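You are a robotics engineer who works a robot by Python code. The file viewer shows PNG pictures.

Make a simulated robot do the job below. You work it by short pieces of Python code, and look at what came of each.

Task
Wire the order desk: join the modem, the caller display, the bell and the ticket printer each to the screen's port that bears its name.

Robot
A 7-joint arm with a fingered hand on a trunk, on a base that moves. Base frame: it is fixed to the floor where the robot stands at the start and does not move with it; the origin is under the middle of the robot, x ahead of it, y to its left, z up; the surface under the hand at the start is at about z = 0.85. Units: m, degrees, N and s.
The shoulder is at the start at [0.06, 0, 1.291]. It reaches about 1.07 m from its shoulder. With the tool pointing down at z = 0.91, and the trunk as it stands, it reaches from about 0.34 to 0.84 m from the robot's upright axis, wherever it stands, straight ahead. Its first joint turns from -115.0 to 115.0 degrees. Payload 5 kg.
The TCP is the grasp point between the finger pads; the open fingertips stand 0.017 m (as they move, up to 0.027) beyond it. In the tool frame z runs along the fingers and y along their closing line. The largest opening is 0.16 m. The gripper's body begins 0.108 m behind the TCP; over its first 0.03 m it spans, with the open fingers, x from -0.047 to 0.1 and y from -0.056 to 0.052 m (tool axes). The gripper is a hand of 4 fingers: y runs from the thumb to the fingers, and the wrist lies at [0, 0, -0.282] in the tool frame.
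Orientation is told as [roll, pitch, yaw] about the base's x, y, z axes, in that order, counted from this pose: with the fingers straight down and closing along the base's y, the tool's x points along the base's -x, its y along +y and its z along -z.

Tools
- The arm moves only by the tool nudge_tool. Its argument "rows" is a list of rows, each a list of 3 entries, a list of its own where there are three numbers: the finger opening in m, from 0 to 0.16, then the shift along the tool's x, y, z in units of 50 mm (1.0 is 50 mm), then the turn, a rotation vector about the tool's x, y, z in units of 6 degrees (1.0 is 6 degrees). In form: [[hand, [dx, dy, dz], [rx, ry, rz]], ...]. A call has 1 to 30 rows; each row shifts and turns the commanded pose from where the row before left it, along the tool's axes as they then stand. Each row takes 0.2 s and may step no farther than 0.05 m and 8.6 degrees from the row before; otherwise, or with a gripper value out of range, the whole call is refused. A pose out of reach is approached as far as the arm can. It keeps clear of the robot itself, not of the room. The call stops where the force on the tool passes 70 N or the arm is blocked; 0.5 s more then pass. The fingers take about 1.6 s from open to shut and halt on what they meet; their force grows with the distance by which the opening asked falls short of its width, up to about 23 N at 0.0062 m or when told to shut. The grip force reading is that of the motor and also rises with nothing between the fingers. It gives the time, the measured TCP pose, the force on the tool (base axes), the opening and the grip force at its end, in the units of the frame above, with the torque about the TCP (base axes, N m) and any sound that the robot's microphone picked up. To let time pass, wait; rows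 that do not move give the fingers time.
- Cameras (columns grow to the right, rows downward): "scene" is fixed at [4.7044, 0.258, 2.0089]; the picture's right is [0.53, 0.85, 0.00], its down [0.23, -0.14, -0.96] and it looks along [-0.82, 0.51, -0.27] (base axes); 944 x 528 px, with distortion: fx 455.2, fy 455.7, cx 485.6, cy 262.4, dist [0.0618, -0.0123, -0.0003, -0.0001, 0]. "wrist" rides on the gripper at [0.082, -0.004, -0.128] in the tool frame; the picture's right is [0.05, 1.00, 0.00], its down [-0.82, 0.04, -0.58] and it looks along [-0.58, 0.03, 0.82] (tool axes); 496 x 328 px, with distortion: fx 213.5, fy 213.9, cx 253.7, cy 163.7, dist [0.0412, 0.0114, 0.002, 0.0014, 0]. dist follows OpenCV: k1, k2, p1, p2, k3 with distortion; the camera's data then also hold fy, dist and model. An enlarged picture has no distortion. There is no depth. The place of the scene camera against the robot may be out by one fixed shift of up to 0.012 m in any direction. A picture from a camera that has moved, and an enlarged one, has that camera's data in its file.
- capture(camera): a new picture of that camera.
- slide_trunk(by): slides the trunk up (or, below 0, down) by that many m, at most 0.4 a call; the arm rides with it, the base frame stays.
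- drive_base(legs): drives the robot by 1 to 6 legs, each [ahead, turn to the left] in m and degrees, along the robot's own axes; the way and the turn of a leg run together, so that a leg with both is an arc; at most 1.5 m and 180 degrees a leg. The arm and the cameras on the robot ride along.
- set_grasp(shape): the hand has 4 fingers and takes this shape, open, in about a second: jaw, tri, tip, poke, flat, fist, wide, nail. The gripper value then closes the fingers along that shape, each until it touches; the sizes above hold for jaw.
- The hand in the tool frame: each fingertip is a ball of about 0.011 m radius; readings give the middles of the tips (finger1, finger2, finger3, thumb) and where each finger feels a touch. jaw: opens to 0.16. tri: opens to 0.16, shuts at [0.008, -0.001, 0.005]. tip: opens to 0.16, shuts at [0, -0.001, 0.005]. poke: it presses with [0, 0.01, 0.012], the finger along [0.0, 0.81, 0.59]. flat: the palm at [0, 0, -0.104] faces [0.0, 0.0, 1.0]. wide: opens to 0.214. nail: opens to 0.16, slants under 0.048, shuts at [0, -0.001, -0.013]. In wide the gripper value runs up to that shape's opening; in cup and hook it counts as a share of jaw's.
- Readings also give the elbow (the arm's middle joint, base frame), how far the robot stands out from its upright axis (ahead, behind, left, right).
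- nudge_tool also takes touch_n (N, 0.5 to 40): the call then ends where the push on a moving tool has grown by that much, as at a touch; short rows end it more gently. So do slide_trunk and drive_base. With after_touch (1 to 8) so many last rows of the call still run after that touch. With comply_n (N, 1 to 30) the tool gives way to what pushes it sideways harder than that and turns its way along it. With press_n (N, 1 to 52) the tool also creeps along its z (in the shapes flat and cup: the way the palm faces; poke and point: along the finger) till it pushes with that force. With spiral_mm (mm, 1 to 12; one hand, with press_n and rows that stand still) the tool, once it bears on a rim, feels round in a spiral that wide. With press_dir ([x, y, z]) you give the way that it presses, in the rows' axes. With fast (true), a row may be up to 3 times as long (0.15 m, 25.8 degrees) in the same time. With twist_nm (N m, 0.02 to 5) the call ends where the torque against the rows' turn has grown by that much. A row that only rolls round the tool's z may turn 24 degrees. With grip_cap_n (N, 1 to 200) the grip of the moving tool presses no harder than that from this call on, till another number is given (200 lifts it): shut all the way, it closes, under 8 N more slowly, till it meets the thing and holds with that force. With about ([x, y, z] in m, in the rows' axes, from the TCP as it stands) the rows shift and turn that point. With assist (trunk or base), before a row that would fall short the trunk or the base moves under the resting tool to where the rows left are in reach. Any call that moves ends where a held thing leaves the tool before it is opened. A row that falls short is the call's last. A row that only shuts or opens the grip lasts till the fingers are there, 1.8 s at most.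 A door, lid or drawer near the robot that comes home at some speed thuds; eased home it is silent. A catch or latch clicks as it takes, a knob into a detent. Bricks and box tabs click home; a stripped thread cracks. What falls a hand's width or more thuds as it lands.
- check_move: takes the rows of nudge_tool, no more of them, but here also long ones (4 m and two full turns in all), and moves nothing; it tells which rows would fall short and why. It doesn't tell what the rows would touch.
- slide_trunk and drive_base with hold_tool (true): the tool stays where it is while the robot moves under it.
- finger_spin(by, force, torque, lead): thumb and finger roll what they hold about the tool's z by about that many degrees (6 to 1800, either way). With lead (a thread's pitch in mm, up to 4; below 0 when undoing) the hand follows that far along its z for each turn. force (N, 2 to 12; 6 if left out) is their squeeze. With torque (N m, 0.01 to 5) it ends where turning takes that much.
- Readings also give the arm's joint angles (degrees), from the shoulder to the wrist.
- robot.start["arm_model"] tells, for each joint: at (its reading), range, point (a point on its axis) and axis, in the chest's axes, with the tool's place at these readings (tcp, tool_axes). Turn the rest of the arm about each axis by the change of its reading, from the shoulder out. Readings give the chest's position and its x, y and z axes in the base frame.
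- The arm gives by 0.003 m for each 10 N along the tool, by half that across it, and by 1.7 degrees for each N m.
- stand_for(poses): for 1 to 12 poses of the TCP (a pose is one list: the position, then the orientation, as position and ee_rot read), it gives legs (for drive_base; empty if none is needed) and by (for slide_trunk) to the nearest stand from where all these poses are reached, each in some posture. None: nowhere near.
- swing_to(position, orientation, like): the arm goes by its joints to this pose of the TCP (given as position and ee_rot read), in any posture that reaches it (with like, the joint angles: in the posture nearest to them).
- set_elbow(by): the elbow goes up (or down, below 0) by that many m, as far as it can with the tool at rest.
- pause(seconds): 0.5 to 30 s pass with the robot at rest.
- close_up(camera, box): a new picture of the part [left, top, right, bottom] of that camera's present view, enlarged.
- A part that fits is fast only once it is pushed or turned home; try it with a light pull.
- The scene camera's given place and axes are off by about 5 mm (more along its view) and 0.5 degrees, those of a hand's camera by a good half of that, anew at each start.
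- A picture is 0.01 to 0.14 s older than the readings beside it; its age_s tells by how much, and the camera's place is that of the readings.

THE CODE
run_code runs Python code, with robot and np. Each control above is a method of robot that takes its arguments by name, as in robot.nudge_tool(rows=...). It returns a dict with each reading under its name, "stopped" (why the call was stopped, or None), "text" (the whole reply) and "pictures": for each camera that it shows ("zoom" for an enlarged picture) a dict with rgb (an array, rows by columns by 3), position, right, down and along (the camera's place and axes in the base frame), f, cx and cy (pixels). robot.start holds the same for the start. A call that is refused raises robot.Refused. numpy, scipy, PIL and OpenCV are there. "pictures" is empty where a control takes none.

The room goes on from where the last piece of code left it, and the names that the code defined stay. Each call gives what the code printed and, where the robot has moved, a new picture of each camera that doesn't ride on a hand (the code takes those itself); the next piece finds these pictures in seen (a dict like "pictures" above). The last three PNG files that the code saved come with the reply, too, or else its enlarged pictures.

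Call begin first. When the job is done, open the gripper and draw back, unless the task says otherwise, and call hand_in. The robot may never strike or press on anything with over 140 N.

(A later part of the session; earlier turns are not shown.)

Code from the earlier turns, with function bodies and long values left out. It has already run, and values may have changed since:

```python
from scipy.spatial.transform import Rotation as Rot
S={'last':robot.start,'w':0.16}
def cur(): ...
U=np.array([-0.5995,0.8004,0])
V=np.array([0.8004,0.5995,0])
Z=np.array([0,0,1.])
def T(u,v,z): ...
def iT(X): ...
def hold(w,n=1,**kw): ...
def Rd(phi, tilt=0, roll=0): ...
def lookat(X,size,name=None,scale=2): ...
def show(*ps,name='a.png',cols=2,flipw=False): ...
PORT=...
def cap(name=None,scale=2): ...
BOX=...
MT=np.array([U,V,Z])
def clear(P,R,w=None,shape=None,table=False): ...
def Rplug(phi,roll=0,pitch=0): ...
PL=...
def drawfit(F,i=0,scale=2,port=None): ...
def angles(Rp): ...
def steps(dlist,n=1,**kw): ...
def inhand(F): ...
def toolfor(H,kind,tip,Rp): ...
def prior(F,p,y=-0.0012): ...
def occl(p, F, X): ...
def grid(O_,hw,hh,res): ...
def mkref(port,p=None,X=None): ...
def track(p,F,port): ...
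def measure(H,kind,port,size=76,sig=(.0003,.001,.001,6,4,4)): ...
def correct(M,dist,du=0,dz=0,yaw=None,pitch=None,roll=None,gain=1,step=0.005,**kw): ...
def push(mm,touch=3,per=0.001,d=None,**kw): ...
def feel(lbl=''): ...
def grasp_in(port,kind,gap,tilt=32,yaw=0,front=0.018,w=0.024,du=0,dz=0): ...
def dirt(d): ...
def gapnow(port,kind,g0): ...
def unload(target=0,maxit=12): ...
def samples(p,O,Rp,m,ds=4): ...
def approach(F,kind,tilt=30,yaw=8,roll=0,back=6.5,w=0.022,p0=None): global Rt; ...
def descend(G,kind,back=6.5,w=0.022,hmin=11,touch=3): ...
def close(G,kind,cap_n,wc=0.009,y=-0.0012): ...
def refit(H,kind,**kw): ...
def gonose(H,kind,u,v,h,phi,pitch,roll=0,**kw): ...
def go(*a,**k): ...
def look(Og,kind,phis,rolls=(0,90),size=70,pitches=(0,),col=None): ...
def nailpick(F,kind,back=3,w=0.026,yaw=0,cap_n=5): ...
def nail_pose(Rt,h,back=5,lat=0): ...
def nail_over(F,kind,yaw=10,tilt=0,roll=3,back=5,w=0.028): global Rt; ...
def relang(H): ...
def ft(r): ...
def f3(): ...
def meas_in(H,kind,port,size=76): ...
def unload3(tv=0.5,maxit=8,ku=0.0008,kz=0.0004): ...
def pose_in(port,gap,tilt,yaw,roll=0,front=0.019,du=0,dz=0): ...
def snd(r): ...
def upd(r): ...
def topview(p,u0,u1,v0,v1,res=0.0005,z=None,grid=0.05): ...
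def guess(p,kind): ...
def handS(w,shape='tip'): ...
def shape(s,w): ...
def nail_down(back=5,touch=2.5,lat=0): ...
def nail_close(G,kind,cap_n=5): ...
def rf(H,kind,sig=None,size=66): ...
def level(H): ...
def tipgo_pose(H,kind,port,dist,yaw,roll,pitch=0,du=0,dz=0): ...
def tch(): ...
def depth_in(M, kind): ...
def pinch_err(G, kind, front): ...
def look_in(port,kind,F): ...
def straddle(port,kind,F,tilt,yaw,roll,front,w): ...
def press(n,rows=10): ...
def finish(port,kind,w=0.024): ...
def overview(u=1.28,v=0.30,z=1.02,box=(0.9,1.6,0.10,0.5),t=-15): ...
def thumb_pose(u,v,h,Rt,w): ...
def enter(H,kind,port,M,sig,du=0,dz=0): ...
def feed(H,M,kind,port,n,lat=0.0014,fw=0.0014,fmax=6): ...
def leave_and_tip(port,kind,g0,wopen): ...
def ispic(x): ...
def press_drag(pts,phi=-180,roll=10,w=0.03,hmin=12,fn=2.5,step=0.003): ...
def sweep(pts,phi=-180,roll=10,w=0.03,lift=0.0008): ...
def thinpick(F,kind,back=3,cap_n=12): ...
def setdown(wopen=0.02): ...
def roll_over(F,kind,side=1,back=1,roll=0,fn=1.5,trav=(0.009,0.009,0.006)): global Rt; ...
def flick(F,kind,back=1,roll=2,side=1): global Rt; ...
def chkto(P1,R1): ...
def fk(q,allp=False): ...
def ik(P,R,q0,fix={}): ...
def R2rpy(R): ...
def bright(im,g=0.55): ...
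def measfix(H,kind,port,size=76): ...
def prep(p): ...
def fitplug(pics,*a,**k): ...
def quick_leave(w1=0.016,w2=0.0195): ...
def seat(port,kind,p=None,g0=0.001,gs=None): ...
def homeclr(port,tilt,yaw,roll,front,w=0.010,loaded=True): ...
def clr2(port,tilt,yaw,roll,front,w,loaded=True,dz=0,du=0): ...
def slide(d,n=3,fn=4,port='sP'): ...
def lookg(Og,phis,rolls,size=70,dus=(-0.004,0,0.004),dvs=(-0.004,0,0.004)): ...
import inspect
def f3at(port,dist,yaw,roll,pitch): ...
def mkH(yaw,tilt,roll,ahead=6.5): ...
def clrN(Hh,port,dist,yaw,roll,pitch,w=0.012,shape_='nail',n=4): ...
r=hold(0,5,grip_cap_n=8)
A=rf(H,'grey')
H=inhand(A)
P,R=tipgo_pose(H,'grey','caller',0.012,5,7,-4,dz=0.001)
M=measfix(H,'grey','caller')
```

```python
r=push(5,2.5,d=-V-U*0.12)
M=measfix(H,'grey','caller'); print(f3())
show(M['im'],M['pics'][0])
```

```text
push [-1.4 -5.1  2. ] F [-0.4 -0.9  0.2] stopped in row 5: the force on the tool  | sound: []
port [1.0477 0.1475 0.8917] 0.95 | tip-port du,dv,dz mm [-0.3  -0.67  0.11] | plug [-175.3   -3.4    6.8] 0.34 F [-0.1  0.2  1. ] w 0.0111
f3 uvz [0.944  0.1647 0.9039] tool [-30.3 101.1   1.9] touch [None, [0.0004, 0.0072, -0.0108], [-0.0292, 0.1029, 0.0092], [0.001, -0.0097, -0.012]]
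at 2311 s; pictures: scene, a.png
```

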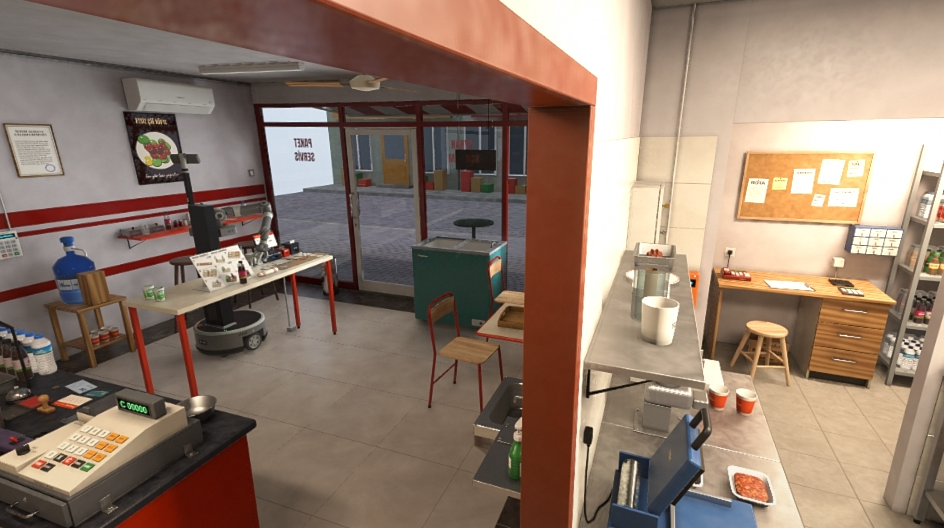

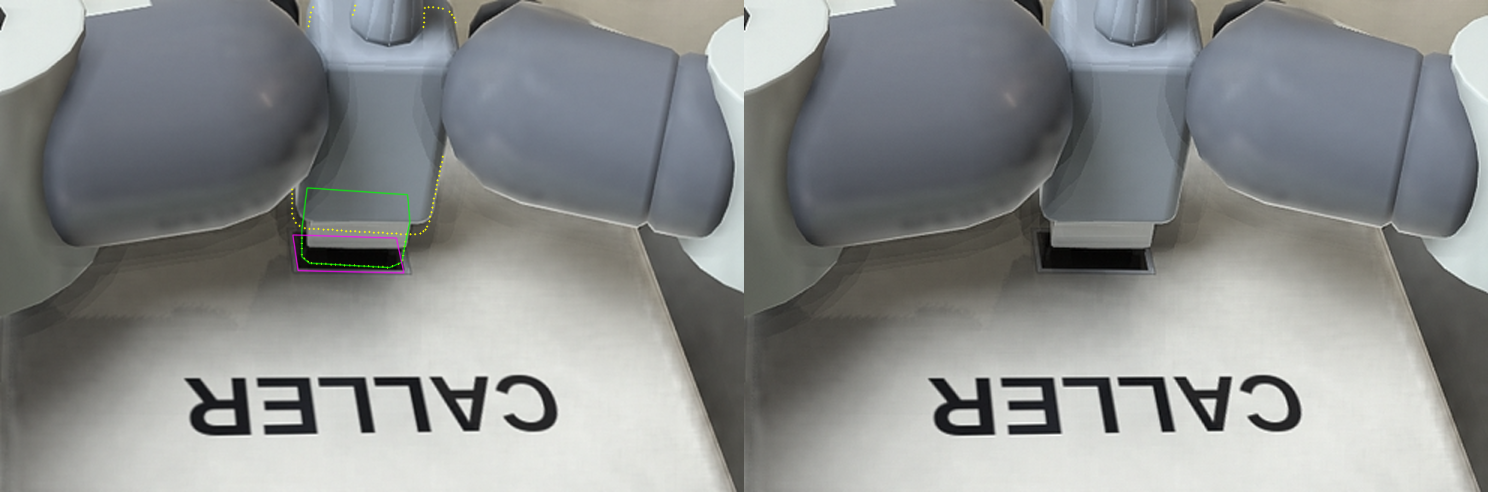

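```python
Hold=H
p=M['pics'][0]; P,R=cur(); O0=P+R@H[0]; R0_=R@H[1]
p=lookat(O0-V*0.006,76)
res=[]
for pi in(0,4,8,12):
  for bk in(0,0.001,0.002):
    Ri=R0_@Rot.from_rotvec([0,np.radians(pi),0]).as_matrix()
    Oi=O0+R0_[:,0]*(-0.008-bk)+Ri[:,0]*0.008
    res.append(fitplug([p],Oi,Ri,'grey',sig=(.001,.001,.0007,5,6,4),rngs=(7,5,4,3,2,2)))
res.sort(key=lambda f:-f['score'])
for f in res[:6]:
    Hn=inhand(f); print('%.2f'%f['score'],np.round(Hn[0]*1000,1),relang(Hn),angles(f['R']),'tip',iT(f['O']+f['R'][:,0]*0.022))
show(drawfit(res[0]),p)
```

```text
0.86 [-6.9 -2.1 -6. ] [3.7 8.7 4. ] [-173.2    0.8    5.9] tip [1.047  0.1486 0.8907]
0.85 [-7.  -2.1 -5.9] [3.7 8.6 4.2] [-173.2    0.7    5.7] tip [1.0469 0.1485 0.8906]
0.85 [-7.  -2.1 -5.9] [3.8 8.6 4.2] [-173.2    0.6    5.7] tip [1.0469 0.1485 0.8905]
0.85 [-7.1 -2.1 -5.7] [3.8 8.5 4.3] [-173.2    0.6    5.6] tip [1.0469 0.1484 0.8905]
0.85 [-7.2 -2.1 -5.6] [3.8 8.4 4.3] [-173.3    0.5    5.6] tip [1.0469 0.1483 0.8904]
0.85 [-7.2 -2.1 -5.6] [3.8 8.4 4.4] [-173.3    0.5    5.6] tip [1.0469 0.1483 0.8904]
at 2311 s; pictures: a.png
```

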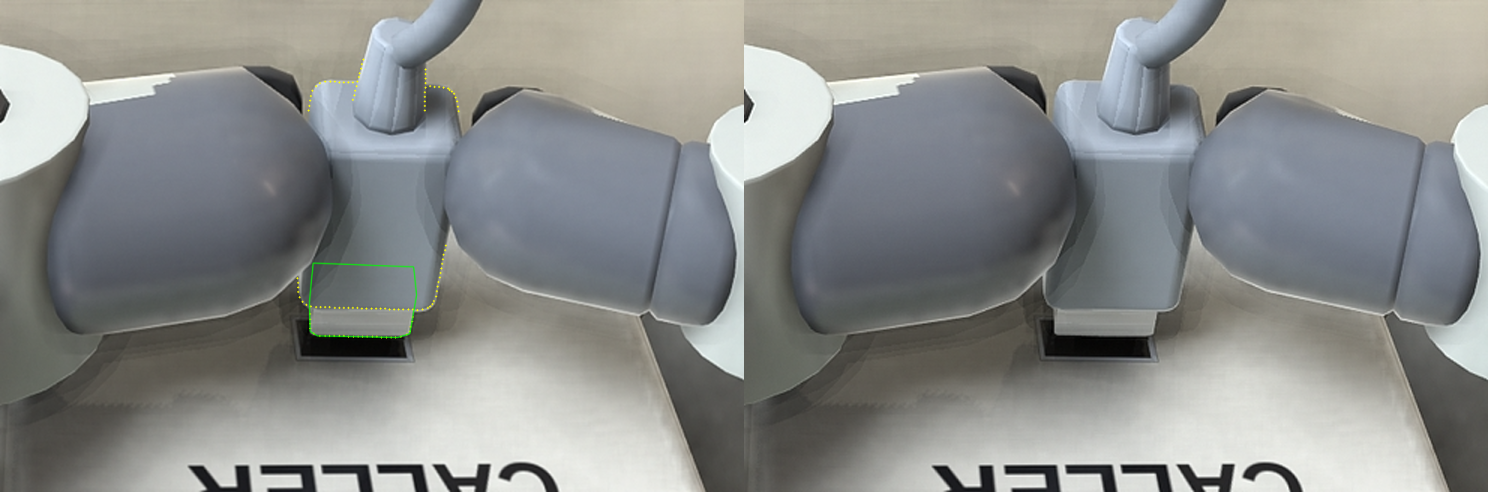

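```python
H=inhand(res[1])
M=measfix(H,'grey','caller')
correct(M,0.001,du=0.0001,dz=0.0002)
M=measfix(H,'grey','caller'); print(f3()); im1=M['im']
show(im1,M['pics'][0])
```

```text
port [1.0477 0.1475 0.8905] 0.90 | tip-port du,dv,dz mm [-0.27  1.76 -0.53] | plug [-173.2    1.     5.4] 0.80 F [0.2 0.4 1.7] w 0.0111
port [1.0479 0.1475 0.89  ] 0.86 | tip-port du,dv,dz mm [-0.13  1.68  0.18] | plug [-173.2    1.     5.3] 0.42 F [0.8 0.5 1.2] w 0.0111
f3 uvz [0.9484 0.1668 0.9013] tool [-29.2  97.4   3. ] touch [None, [0.0009, 0.0066, -0.0115], [-0.0297, 0.1027, 0.01], [-0.0007, -0.0096, -0.0124]]
at 2312 s; pictures: scene, a.png
```

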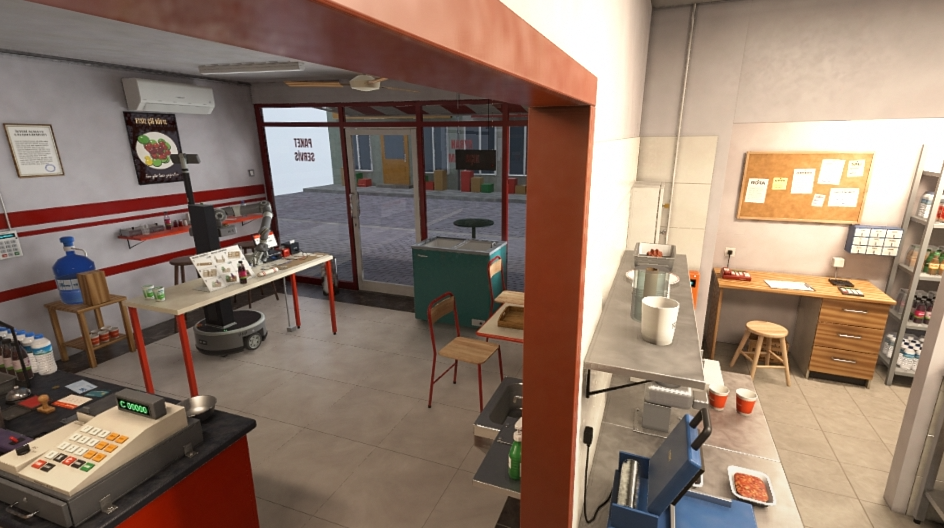

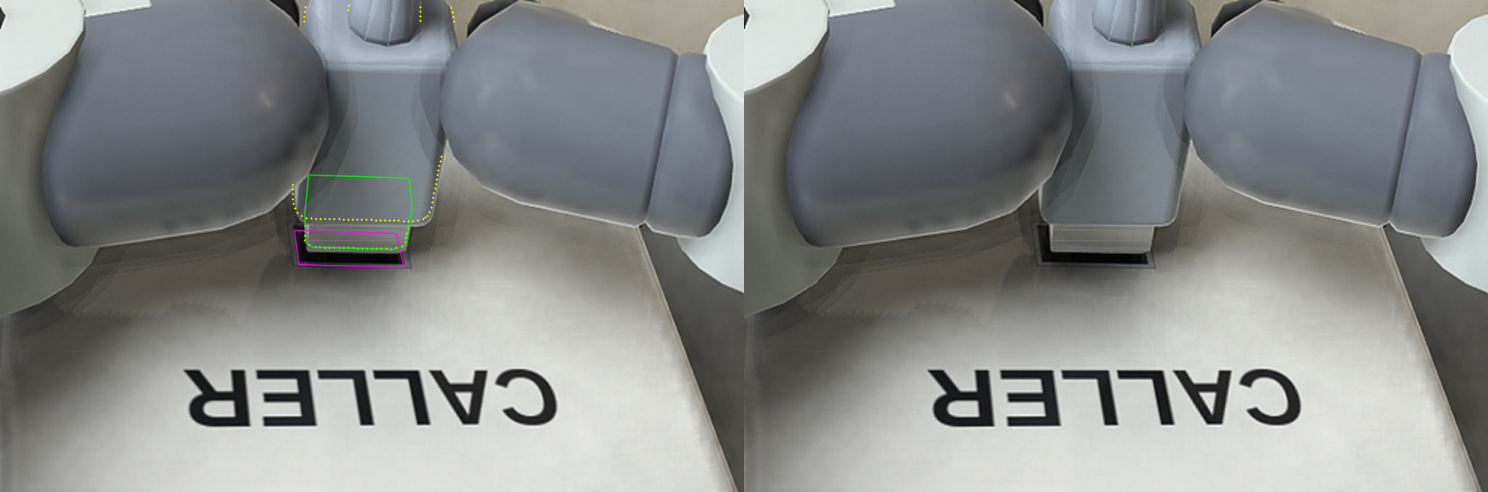

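```python
r=push(6,3,d=-V+U*0.02)
def refit(H,size=76,pis=(-4,0,4),bks=(0,0.001),notongue=False):
    P,R=cur(); O0=P+R@H[0]; R0_=R@H[1]; p=lookat(O0-V*0.006,size); res=[]; S['notongue']=notongue
    try:
      for pi in pis:
        for bk in bks:
            Ri=R0_@Rot.from_rotvec([0,np.radians(pi),0]).as_matrix(); Oi=O0+R0_[:,0]*(-0.008-bk)+Ri[:,0]*0.008
            res.append(fitplug([p],Oi,Ri,'grey',sig=(.001,.001,.0007,5,6,4),rngs=(7,5,4,3,2,2)))
      f=max(res,key=lambda f:f['score']); f['im']=drawfit(f)
    finally: S['notongue']=False
    Hn=inhand(f); print('refit %.2f'%f['score'],np.round(Hn[0]*1000,1),relang(Hn),angles(f['R']),'tip',iT(f['O']+f['R'][:,0]*0.022)); return f
upd(robot.pause(seconds=0.5))
A=refit(H,notongue=True); X,s_=track(A['pics'][0],A,'caller'); A['X']=X; print(iT(X),s_); depth_in(A,'grey'); print(f3(),np.round(MT@S['last']['mean force'],1))
show(A['im'],A['pics'][0])
```

```text
push [ 1.  -3.1  1.1] F [0.7 0.8 1.6] stopped in row 5: the force on the tool  | sound: []
refit 0.76 [-6.9 -1.7 -5.6] [2.5 6.  5.2] [-172.3   -1.8    4.4] tip [1.0477 0.1464 0.8914]
[1.0482 0.1475 0.8906] 0.9337005615234375
  gap 7.2 depth 1.8 rayshift 0.8
f3 uvz [0.949  0.1627 0.9016] tool [-30.2  97.3   3.5] touch [None, [0.0009, 0.0071, -0.0103], [-0.0241, 0.105, 0.0116], [-0.0002, -0.0095, -0.012]] [0.1 1.7 1.3]
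at 2314 s; pictures: scene, a.png
```

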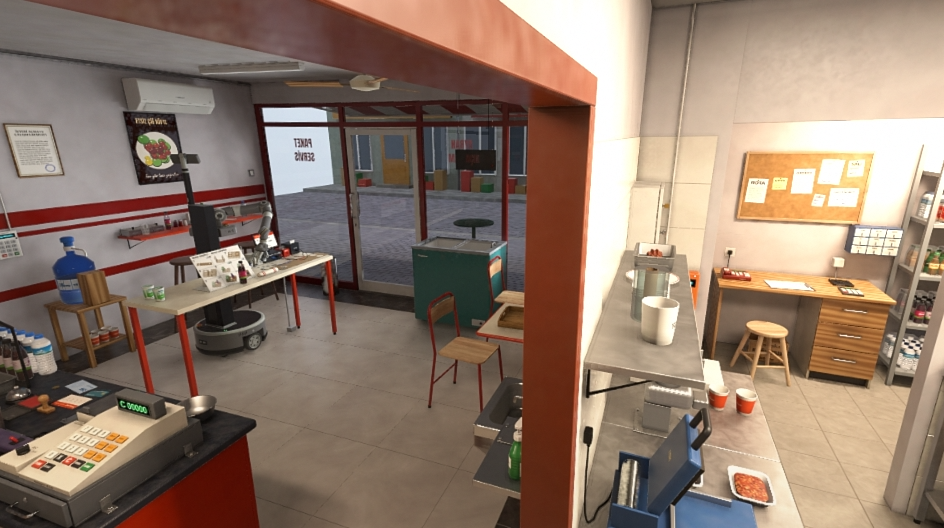

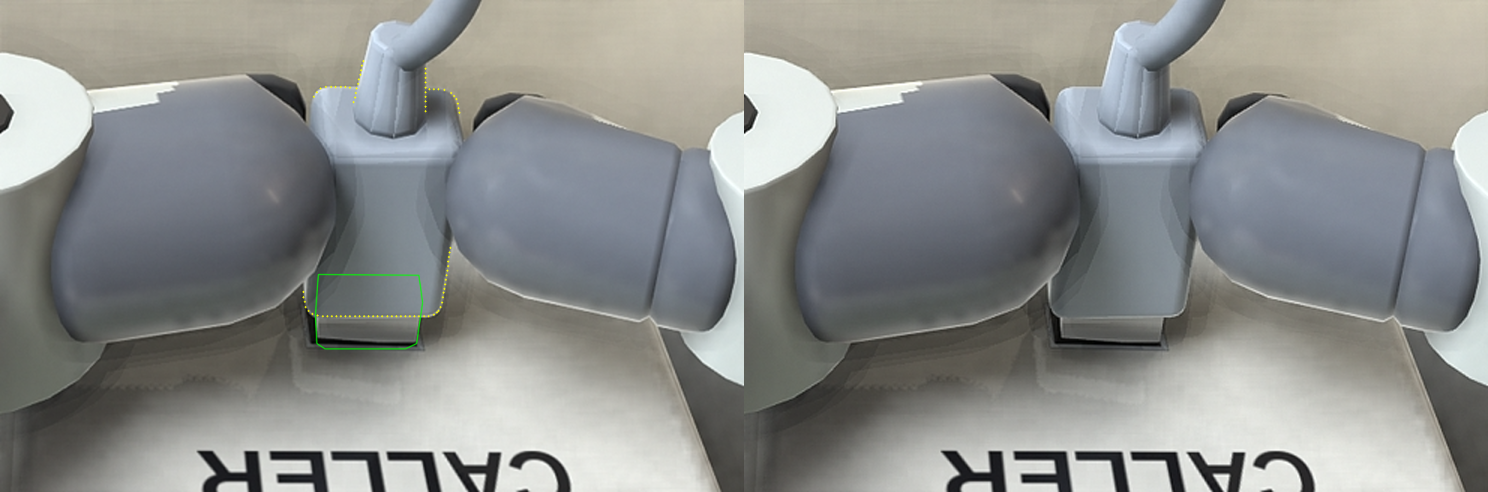

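```python
def chk():
    global H,A
    upd(robot.pause(seconds=0.5))
    A=refit(H,notongue=True,pis=(-2,2),bks=(0,0.001)); H=inhand(A); X,s_=track(A['pics'][0],A,'caller' if S.get('port') is None else S['port']); A['X']=X; depth_in(A,'grey'); print(f3(),np.round(MT@S['last']['mean force'],1),'w',S['last']['width'],S['last']['gripper_force'])
H=inhand(A)
steps([-V*0.001-U*0.0003]*2); chk()
show(A['im'],A['pics'][0])
```

```text
refit 0.75 [-6.8 -1.8 -5.9] [2.9 4.6 5.6] [-172.9   -3.2    4.1] tip [1.0478 0.1462 0.892 ]
  gap 6.5 depth 2.5 rayshift 1.7
f3 uvz [0.9488 0.1625 0.9015] tool [-30.2  97.3   3.5] touch [None, [0.0011, 0.0067, -0.0097], [-0.0245, 0.1064, 0.0111], [-0.0005, -0.0096, -0.0109]] [1.  4.8 2.5] w 0.0105 8.3
at 2316 s; pictures: scene, a.png
```

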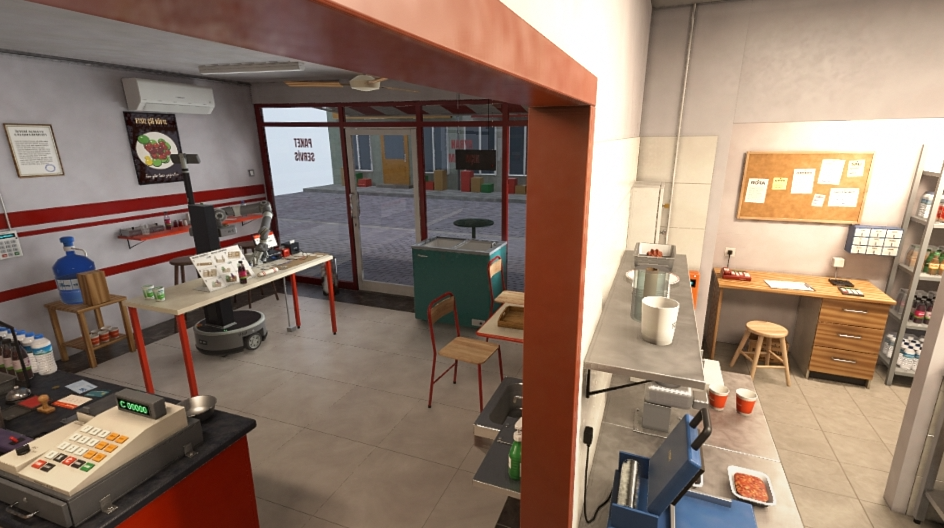

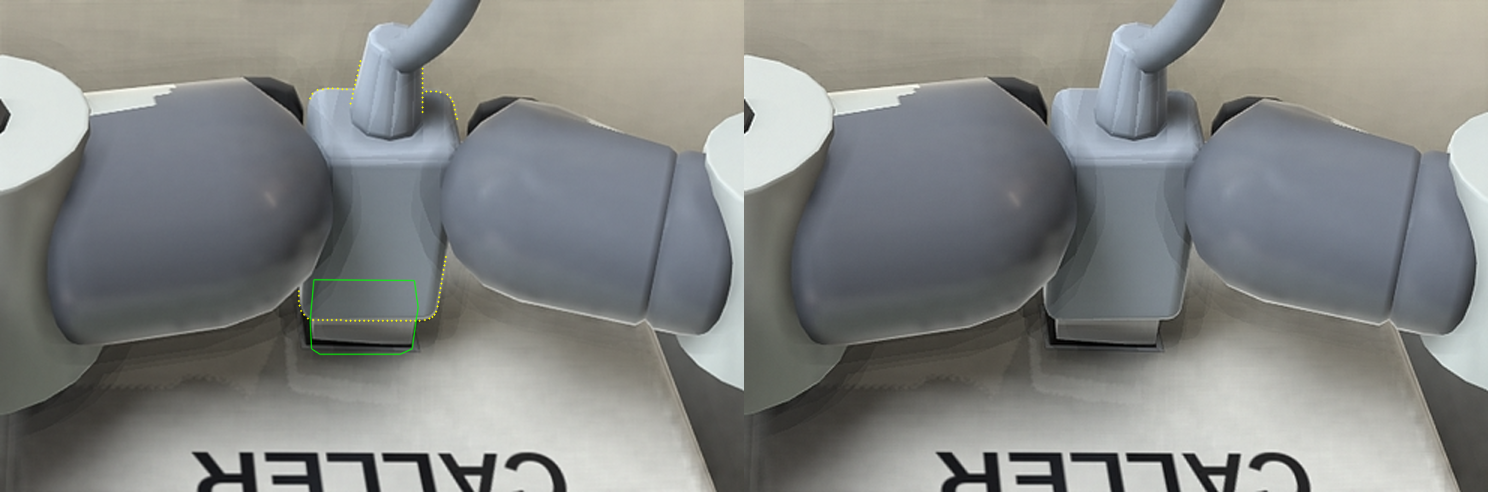

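```python
steps([-V*0.0008-U*0.0005]*2); chk()
show(A['im'],A['pics'][0])
```

```text
refit 0.87 [-6.8 -1.8 -5.4] [3.4 4.4 7.5] [-173.6   -3.3    2.2] tip [1.0482 0.146  0.8915]
  gap 6.0 depth 3.0 rayshift 2.1
f3 uvz [0.9499 0.1616 0.9005] tool [-30.4  96.2   4.4] touch [None, [0.0005, 0.0073, -0.0105], [-0.0237, 0.1061, 0.0109], [-0.0019, -0.0092, -0.0103]] [2.  6.3 2.1] w 0.0105 8.6
at 2317 s; pictures: scene, a.png
```

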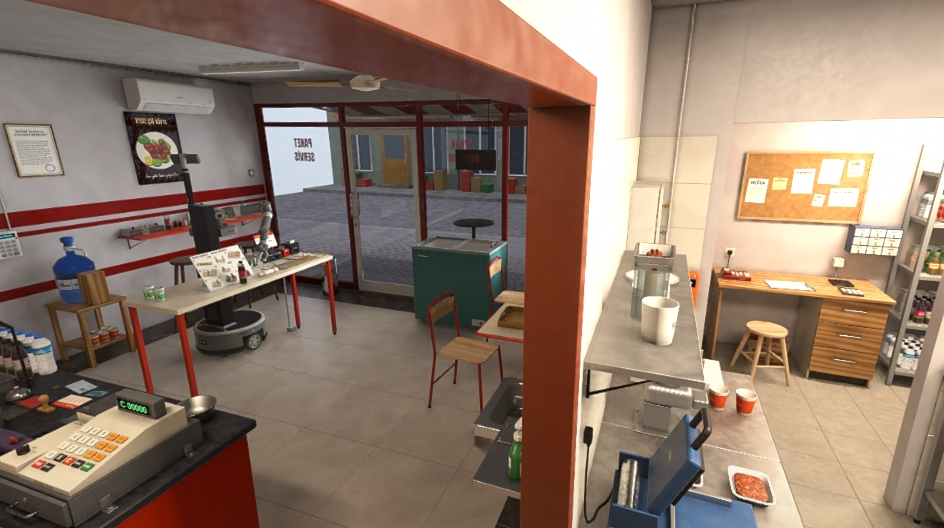

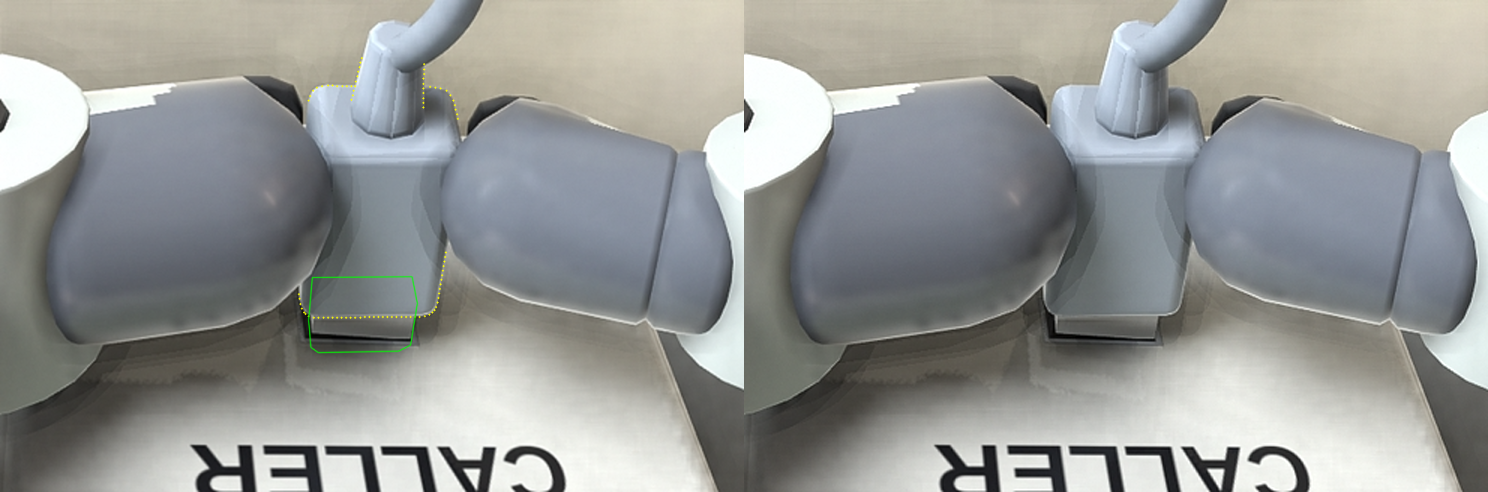

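```python
steps([-V*0.0007+Z*0.0002]*2); chk()
show(A['im'],A['pics'][0])
```

```text
refit 0.83 [-5.9 -1.9 -4.8] [2.9 3.1 7.6] [-173.2   -4.7    2.2] tip [1.0476 0.1451 0.8915]
  gap 5.6 depth 3.4 rayshift 1.5
f3 uvz [0.95   0.16   0.8995] tool [-30.4  96.2   4.4] touch [None, [0.0006, 0.0072, -0.0102], [-0.0247, 0.1056, 0.0115], [-0.003, -0.0104, -0.0089]] [2.3 7.1 2.3] w 0.0106 7.7
at 2318 s; pictures: scene, a.png
```

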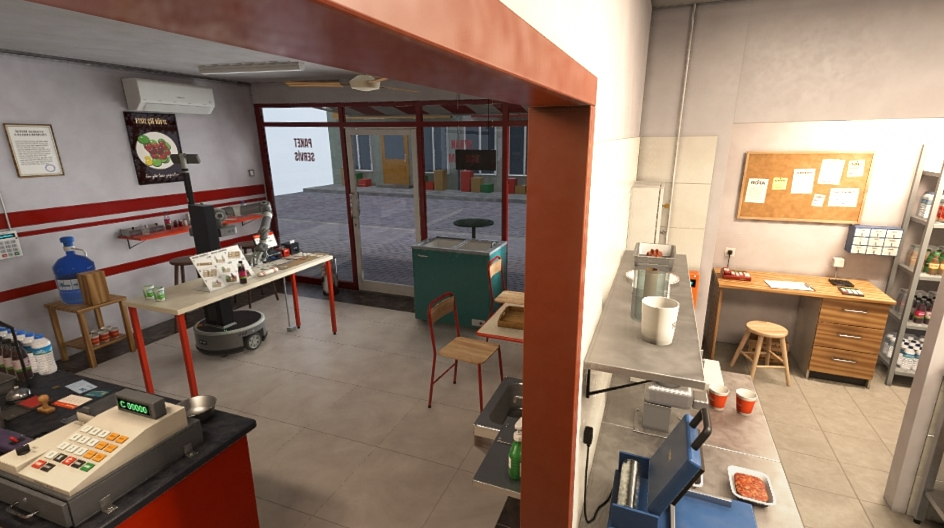

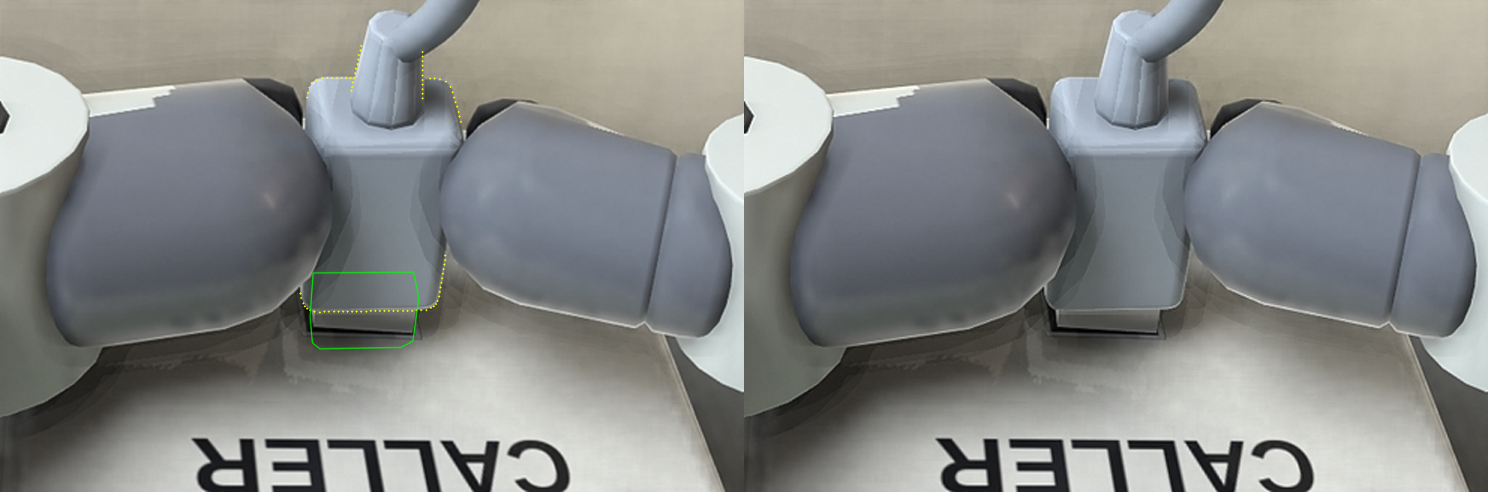

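```python
steps([V*0.0005]*2); upd(robot.pause(seconds=0.5)); print(np.round(MT@S['last']['mean force'],1),f3())
def quick2(w1=0.018,w2=0.0195):
    R=cur()[1]; zt=-R[:,2]; tl=lambda d:[float(x) for x in R.T@d/0.05]; z3=[0,0,0]
    rows=[[w1,tl(V*0.0003),z3],[w2,tl(V*0.0004),[-0.2,0,0]],[w2,tl(V*0.0005+zt*0.001),[-0.35,0,0]],[w2,tl(V*0.001+zt*0.005),[-0.1,0,0]]]+[[w2,tl(zt*0.009+V*0.002),z3]]*4
    S['w']=w2; r=upd(robot.nudge_tool(rows=rows)); print(r['stopped'],ft(r),tch(),np.round(MT@r['contact_force'],1),snd(r)); return r
quick2()
upd(robot.pause(seconds=0.5))
show(lookat(T(*PORT['caller'])+V*0.015,80),cap())
```

```text
[2.5 4.1 2.9] f3 uvz [0.9499 0.16   0.8995] tool [-30.4  96.2   4.4] touch [None, [0.0014, 0.0066, -0.0105], [-0.0249, 0.1059, 0.0108], [-0.0027, -0.0105, -0.008]]
None w 0.0189 g 0.1 f1 [29.7, 124.8, -15.1] f2 [0.0, 20.5, -10.7] f3 [-29.4, 123.3, -15.0] th [0.1, -22.3, -13.8] [None, None, None, None] [-0.6  0.1 -0.6] []
at 2323 s; pictures: scene, a.png
```

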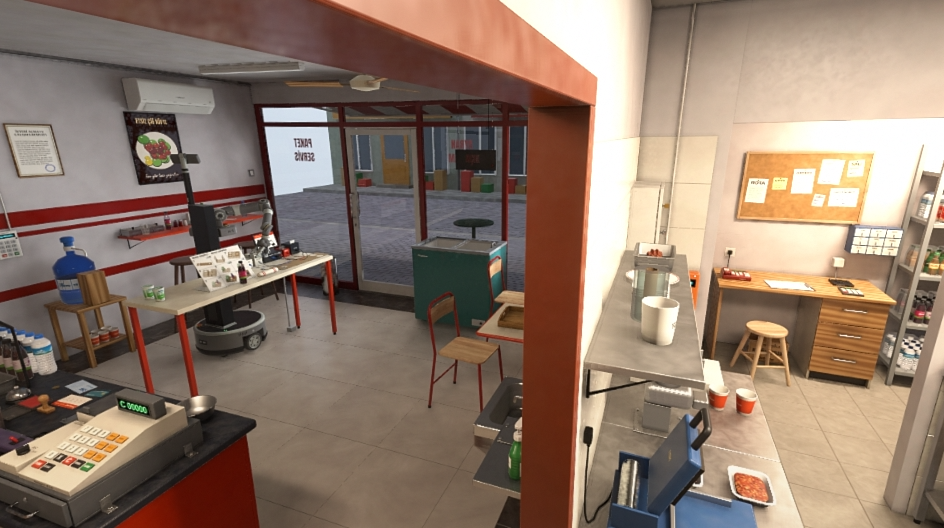

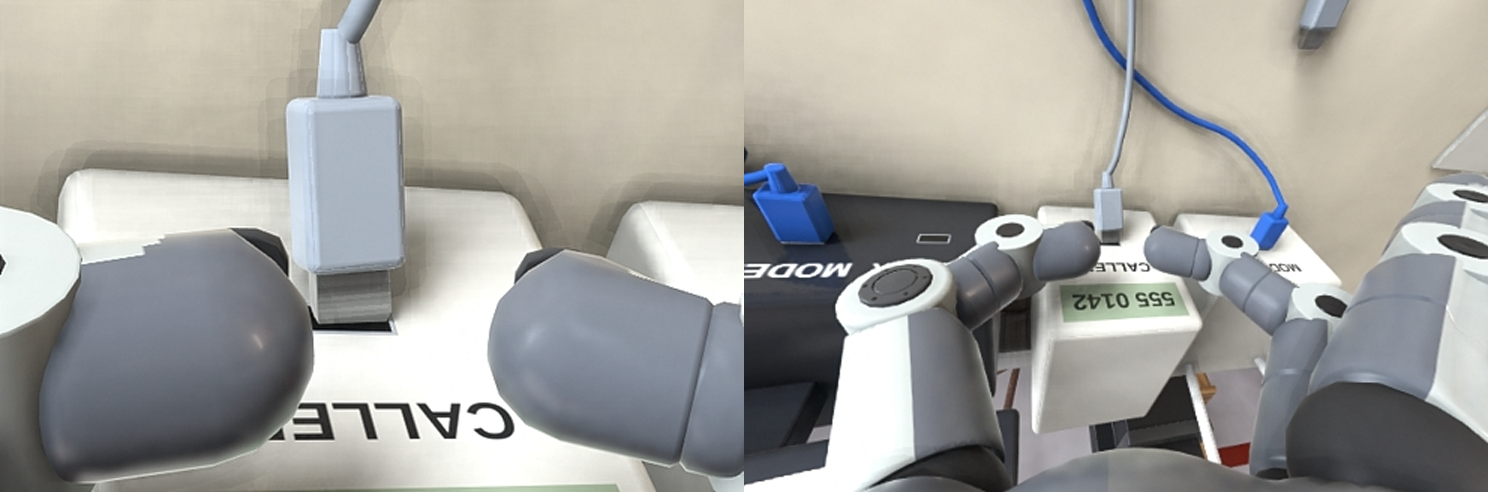

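```python
def hang(port,kind='grey',pis=(-8,-16,-24),ds=(0.0015,0.003),yws=(0,5),size=72):
    m=PL[kind]; X0=T(*PORT[port]); p=lookat(X0+V*0.017-Z*0.003,size); S['notongue']=True; Fs=[]
    try:
        for pi in pis:
            for d in ds:
                for yw in yws:
                    Rp=Rplug(-180+yw,0,pi); Fs.append(fitplug([p],X0-Rp[:,0]*(m['L']/2+m['tl']-d),Rp,kind,sig=(.002,.002,.002,5,8,5),rngs=(10,7,5,3,2,2)))
        Fs.sort(key=lambda f:-f['score']); F=Fs[0]; F['im']=drawfit(F)
    finally: S['notongue']=False
    for f in Fs[:3]: print('%.2f'%f['score'],iT(f['O']),angles(f['R']))
    X,s_=track(p,F,port); w=F['O']-p['position']; w/=np.linalg.norm(w); a=F['R'][:,0]; t,l=np.linalg.lstsq(np.c_[w,a],X-F['O'],rcond=None)[0]
    F['gap']=l-m['L']/2; F['X']=X; F['Oc']=F['O']+w*t
    print(port,'gap %.2f'%(F['gap']*1000),'ray %.1f'%(t*1000),'Oc',iT(F['Oc']),angles(F['R']),'port',iT(X),'%.2f'%s_); return F
F=hang('caller'); show(F['im'],cols=1)
```

```text
0.89 [1.0509 0.1659 0.8805] [-172.3  -31.8   -6. ]
0.89 [1.0509 0.1657 0.8803] [-172.2  -31.5   -6.2]
0.66 [1.0526 0.1673 0.8877] [-170.5  -21.3    2. ]
caller gap 8.18 ray 0.8 Oc [1.0507 0.1655 0.8799] [-172.3  -31.8   -6. ] port [1.0488 0.1475 0.891 ] 0.94
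at 2323 s; pictures: a.png
```

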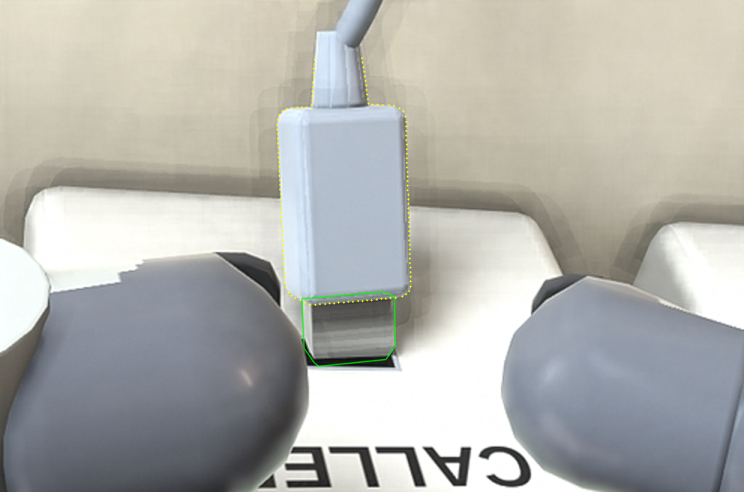

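```python
def clrP(Q,yaw,tilt,roll,w,loaded,n=4):
    Rt_=Rd(-180+yaw,tilt,roll); P=Q-Rt_@np.array([0,-0.001,0.005]); S['loaded']=loaded
    o=[(round(float(c[0])*1000,1),c[1],c[2]) for c in clear(P,Rt_,w,'tip',table=True)[:n]]; S['loaded']=False; return o
BOX['plug_modem'][3]=0.176
Q=F['Oc']-F['R'][:,0]*0.006; print(iT(Q))
for yaw,tilt,roll in((10,35,4),(10,42,4),(12,42,6),(12,48,6),(14,45,6),(8,45,8)):
    print(yaw,tilt,roll,'open',clrP(Q,yaw,tilt,roll,0.028,False,3),'\n      shut',clrP(Q,yaw,tilt,roll,0.012,True))
```

```text
[1.0514 0.1705 0.8767]
10 35 4 open [(5.1, 'thumb', 'caller'), (10.4, 'f3', 'plug_modem'), (12.7, 'thumb', 'table')] 
      shut [(2.1, 'f3', 'plug_modem'), (6.2, 'f1', 'table'), (6.5, 'thumb', 'caller'), (13.3, 'thumb', 'table')]
10 42 4 open [(5.2, 'thumb', 'caller'), (12.5, 'f3', 'plug_modem'), (12.7, 'thumb', 'table')] 
      shut [(3.2, 'f1', 'table'), (3.8, 'f3', 'plug_modem'), (6.5, 'thumb', 'caller'), (13.2, 'thumb', 'table')]
12 42 6 open [(4.3, 'thumb', 'caller'), (11.8, 'thumb', 'table'), (15.8, 'f2', 'caller')] 
      shut [(5.9, 'thumb', 'caller'), (6.4, 'f3', 'plug_modem'), (6.6, 'f1', 'table'), (12.6, 'thumb', 'table')]
12 48 6 open [(4.4, 'thumb', 'caller'), (11.7, 'thumb', 'table'), (15.7, 'f2', 'caller')] 
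      shut [(4.4, 'f1', 'table'), (6.0, 'thumb', 'caller'), (8.3, 'f3', 'plug_modem'), (12.5, 'thumb', 'table')]
14 45 6 open [(3.4, 'thumb', 'caller'), (11.7, 'thumb', 'table'), (16.6, 'f2', 'caller')] 
      shut [(5.4, 'thumb', 'caller'), (5.5, 'f1', 'table'), (7.4, 'f3', 'plug_modem'), (12.6, 'thumb', 'table')]
8 45 8 open [(6.1, 'thumb', 'caller'), (10.8, 'thumb', 'table'), (13.9, 'f2', 'caller')] 
      shut [(3.7, 'f3', 'modem'), (7.2, 'thumb', 'caller'), (8.9, 'f1', 'table'), (11.9, 'thumb', 'table')]
at 2323 s; pictures: none, as the robot has not moved
```

```python
Fh=F
go(1.052,0.225,0.945,Rd(-175,15,0),margin=0.002,ang=7,step=0.02)
shape('tip',0.03)
Rt=Rd(-180+10,45,4); Q=Fh['Oc']-Fh['R'][:,0]*0.006; Pq=Q-Rt@np.array([0,-0.001,0.005])
go(*iT(Pq+Z*0.026+V*0.014),Rt,margin=0.002,ang=7,step=0.02)
def rehang(F,port='caller',size=76):
    upd(robot.pause(seconds=0.5)); p=lookat(F['Oc']+Z*0.004,size); S['notongue']=False
    Fs=[fitplug([p],F['Oc']+Z*dz+U*du,F['R']@Rot.from_rotvec([np.radians(ro),0,0]).as_matrix(),'grey',sig=(.002,.002,.002,5,5,5),rngs=(10,7,5,3,2,2)) for dz in(-.002,0,.002) for du in(-.002,0,.002) for ro in(0,5)]
    G=max(Fs,key=lambda f:f['score']); G['im']=drawfit(G); m=PL['grey']
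    X,s_=track(p,G,port); w=G['O']-p['position']; w/=np.linalg.norm(w)
    t=((F['Oc']-G['O'])@V)/(w@V); G['Oc']=G['O']+w*t; G['X']=X
    print('plug',iT(G['O']),iT(G['Oc']),angles(G['R']),'%.2f %.2f'%(G['score'],s_),'ray %.1f'%(t*1000),'port',iT(X)); return G
G=rehang(Fh); show(G['im'],G['pics'][0])
```

```text
go [1.0534 0.2252 0.945 ] clr 0.023 thumb sbase F [0.6, -0.3, 0.1] J [46, 74, -65, 98, 38, 87, 16]  
tip 0.0309
go [1.0514 0.1864 0.9065] clr 0.019 thumb caller F [-0.2, 0.3, -0.4] J [55, 87, -56, 72, 5, 115, 19]  
plug [1.0501 0.1673 0.8801] [1.0498 0.1655 0.8794] [-172.   -29.8   -5. ] 0.85 0.88 ray 2.0 port [1.0479 0.1475 0.8911]
at 2331 s; pictures: scene, a.png
```

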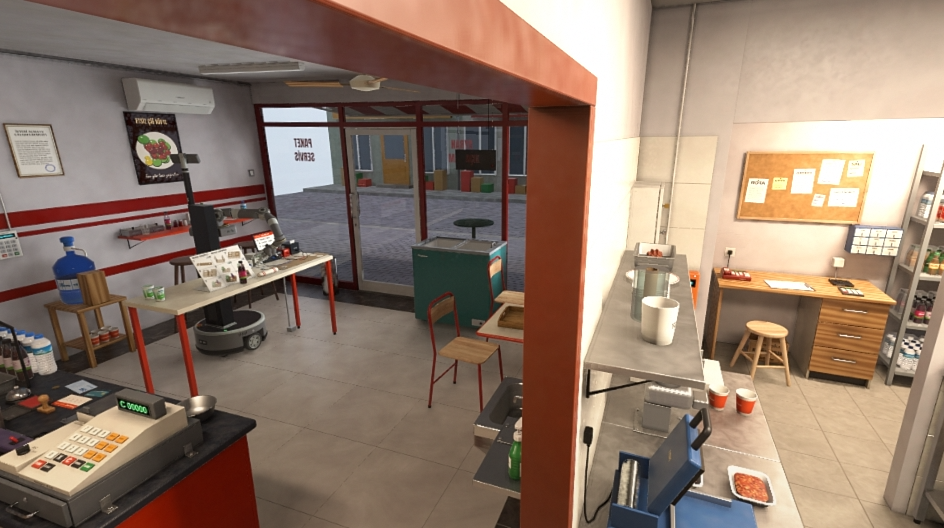

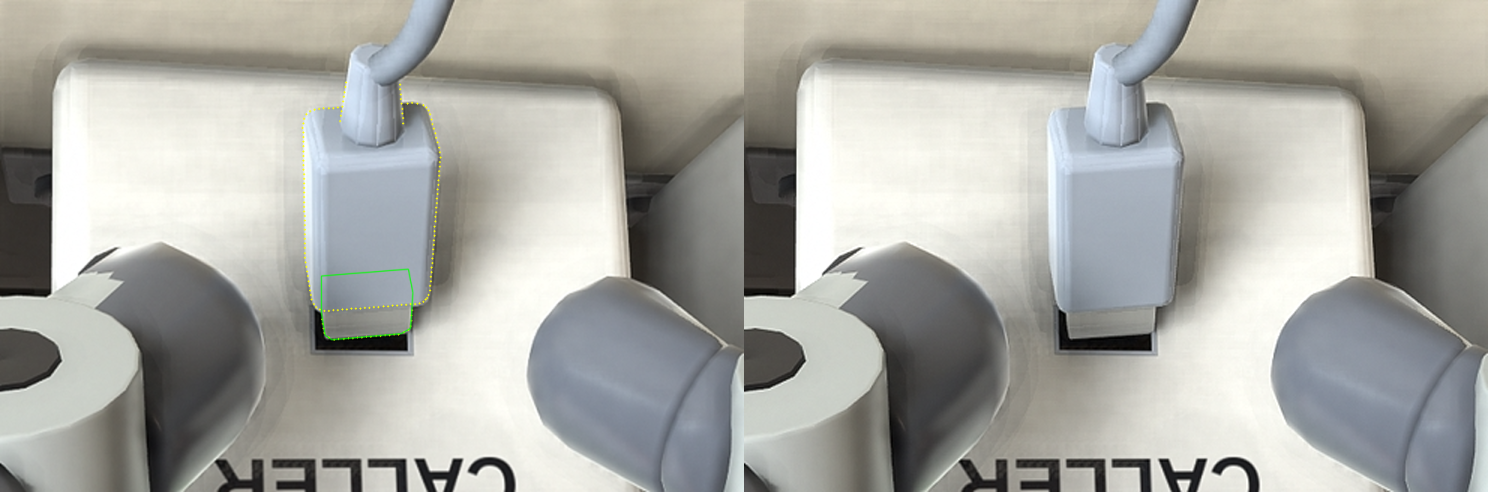

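```python
def perr(G,back=0.0062):
    P,R=cur(); return G['Oc']-G['R'][:,0]*back-(P+R@np.array([0,-0.001,0.005]))
G['Oc']=(G['Oc']+G['O'])/2
d=perr(G); print(np.round(MT@d*1000,1))
steps([(d-Z*0.008-V*0.003)/5]*5)
G=rehang(G); d=perr(G); print(np.round(MT@d*1000,1),S['last']['joints'] if 'joints' in S['last'] else '')
steps([d/4]*4)
G=rehang(G); d=perr(G); print(np.round(MT@d*1000,1),tch(),ft(S['last']))
show(G['im'],G['pics'][0])
```

```text
[ -0.8 -11.3 -26. ]
plug [1.0506 0.1681 0.88  ] [1.0502 0.1664 0.8798] [-172.1  -30.1   -4.9] 0.73 0.89 ray 1.8 port [1.0482 0.1475 0.8912]
[1.7 2.6 7.5] 
plug [1.0505 0.1682 0.8801] [1.0501 0.1664 0.8797] [-171.9  -29.8   -4.7] 0.74 0.90 ray 1.9 port [1.0481 0.1475 0.8911]
[-1.2 -0.3  0.3] [None, None, None, None] w 0.0309 g 0.1 f1 [29.9, 123.5, -15.4] f2 [0.6, 25.1, 5.6] f3 [-29.4, 123.3, -15.0] th [-0.3, -28.7, 3.7]
at 2334 s; pictures: scene, a.png
```

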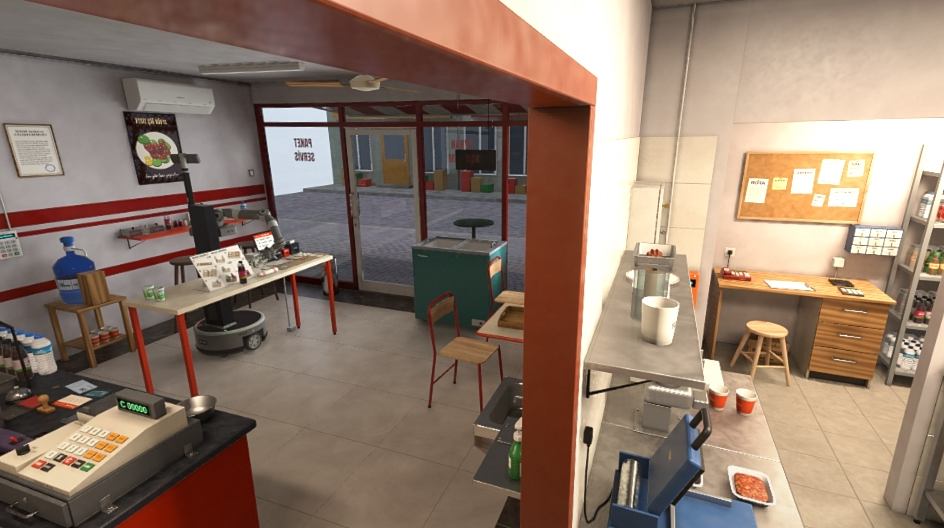

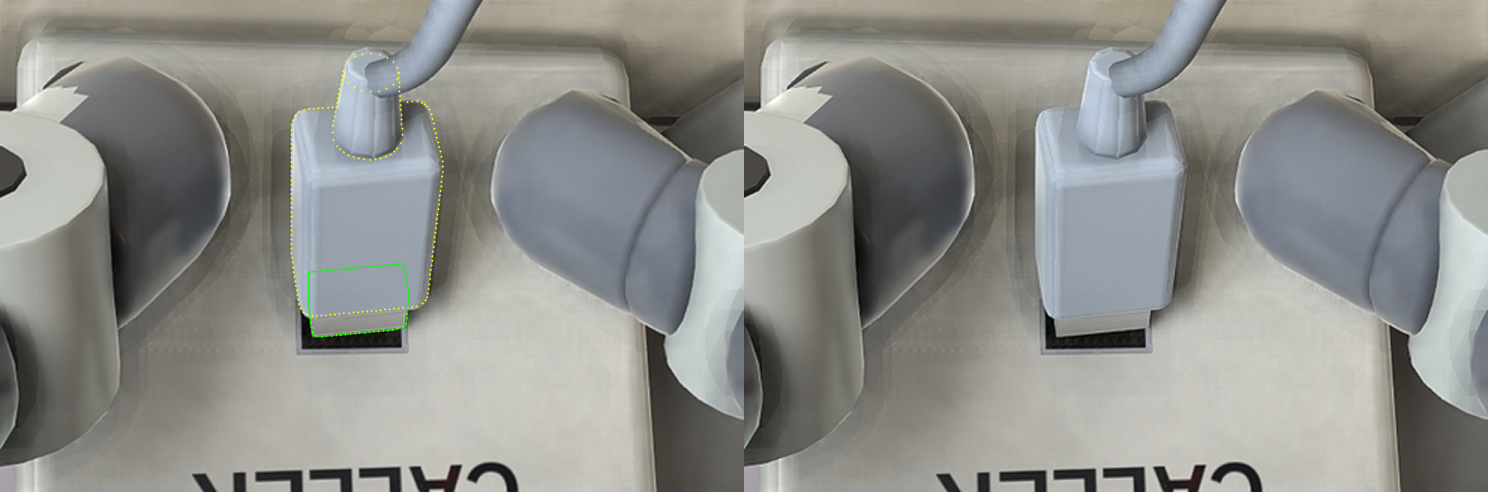

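```python
steps([-U*0.0004]*2)
r=hold(0.0,8,grip_cap_n=12); print(ft(r),tch(),np.round(MT@r['contact_force'],1),f3())
H=inhand(dict(G,O=G['Oc'])); H=(np.array([H[0][0],-0.001,H[0][2]]),H[1])
A=rf(H,'grey',sig=(.001,.001,.001,6,6,6),size=66); H=inhand(A); show(drawfit(A),A['pics'][0])
```

```text
w 0.0135 g 12.1 f1 [30.1, 96.5, 5.0] f2 [-0.5, 15.0, 5.6] f3 [-29.0, 95.1, 5.1] th [0.0, -19.5, 4.3] [None, [0, 7, 5], None, [1, -10, 6]] [-1.2  1.   0.7] f3 uvz [0.9556 0.1687 0.9038] tool [-29.   95.1   5.1] touch [None, [0.0002, 0.007, 0.0054], None, [0.0011, -0.0104, 0.0055]]
inhand [-5.3 -0.4  5. ] [-1.2 15.5  7.1] 0.67 w 0.0135 g 12.2
at 2338 s; pictures: scene, a.png
```

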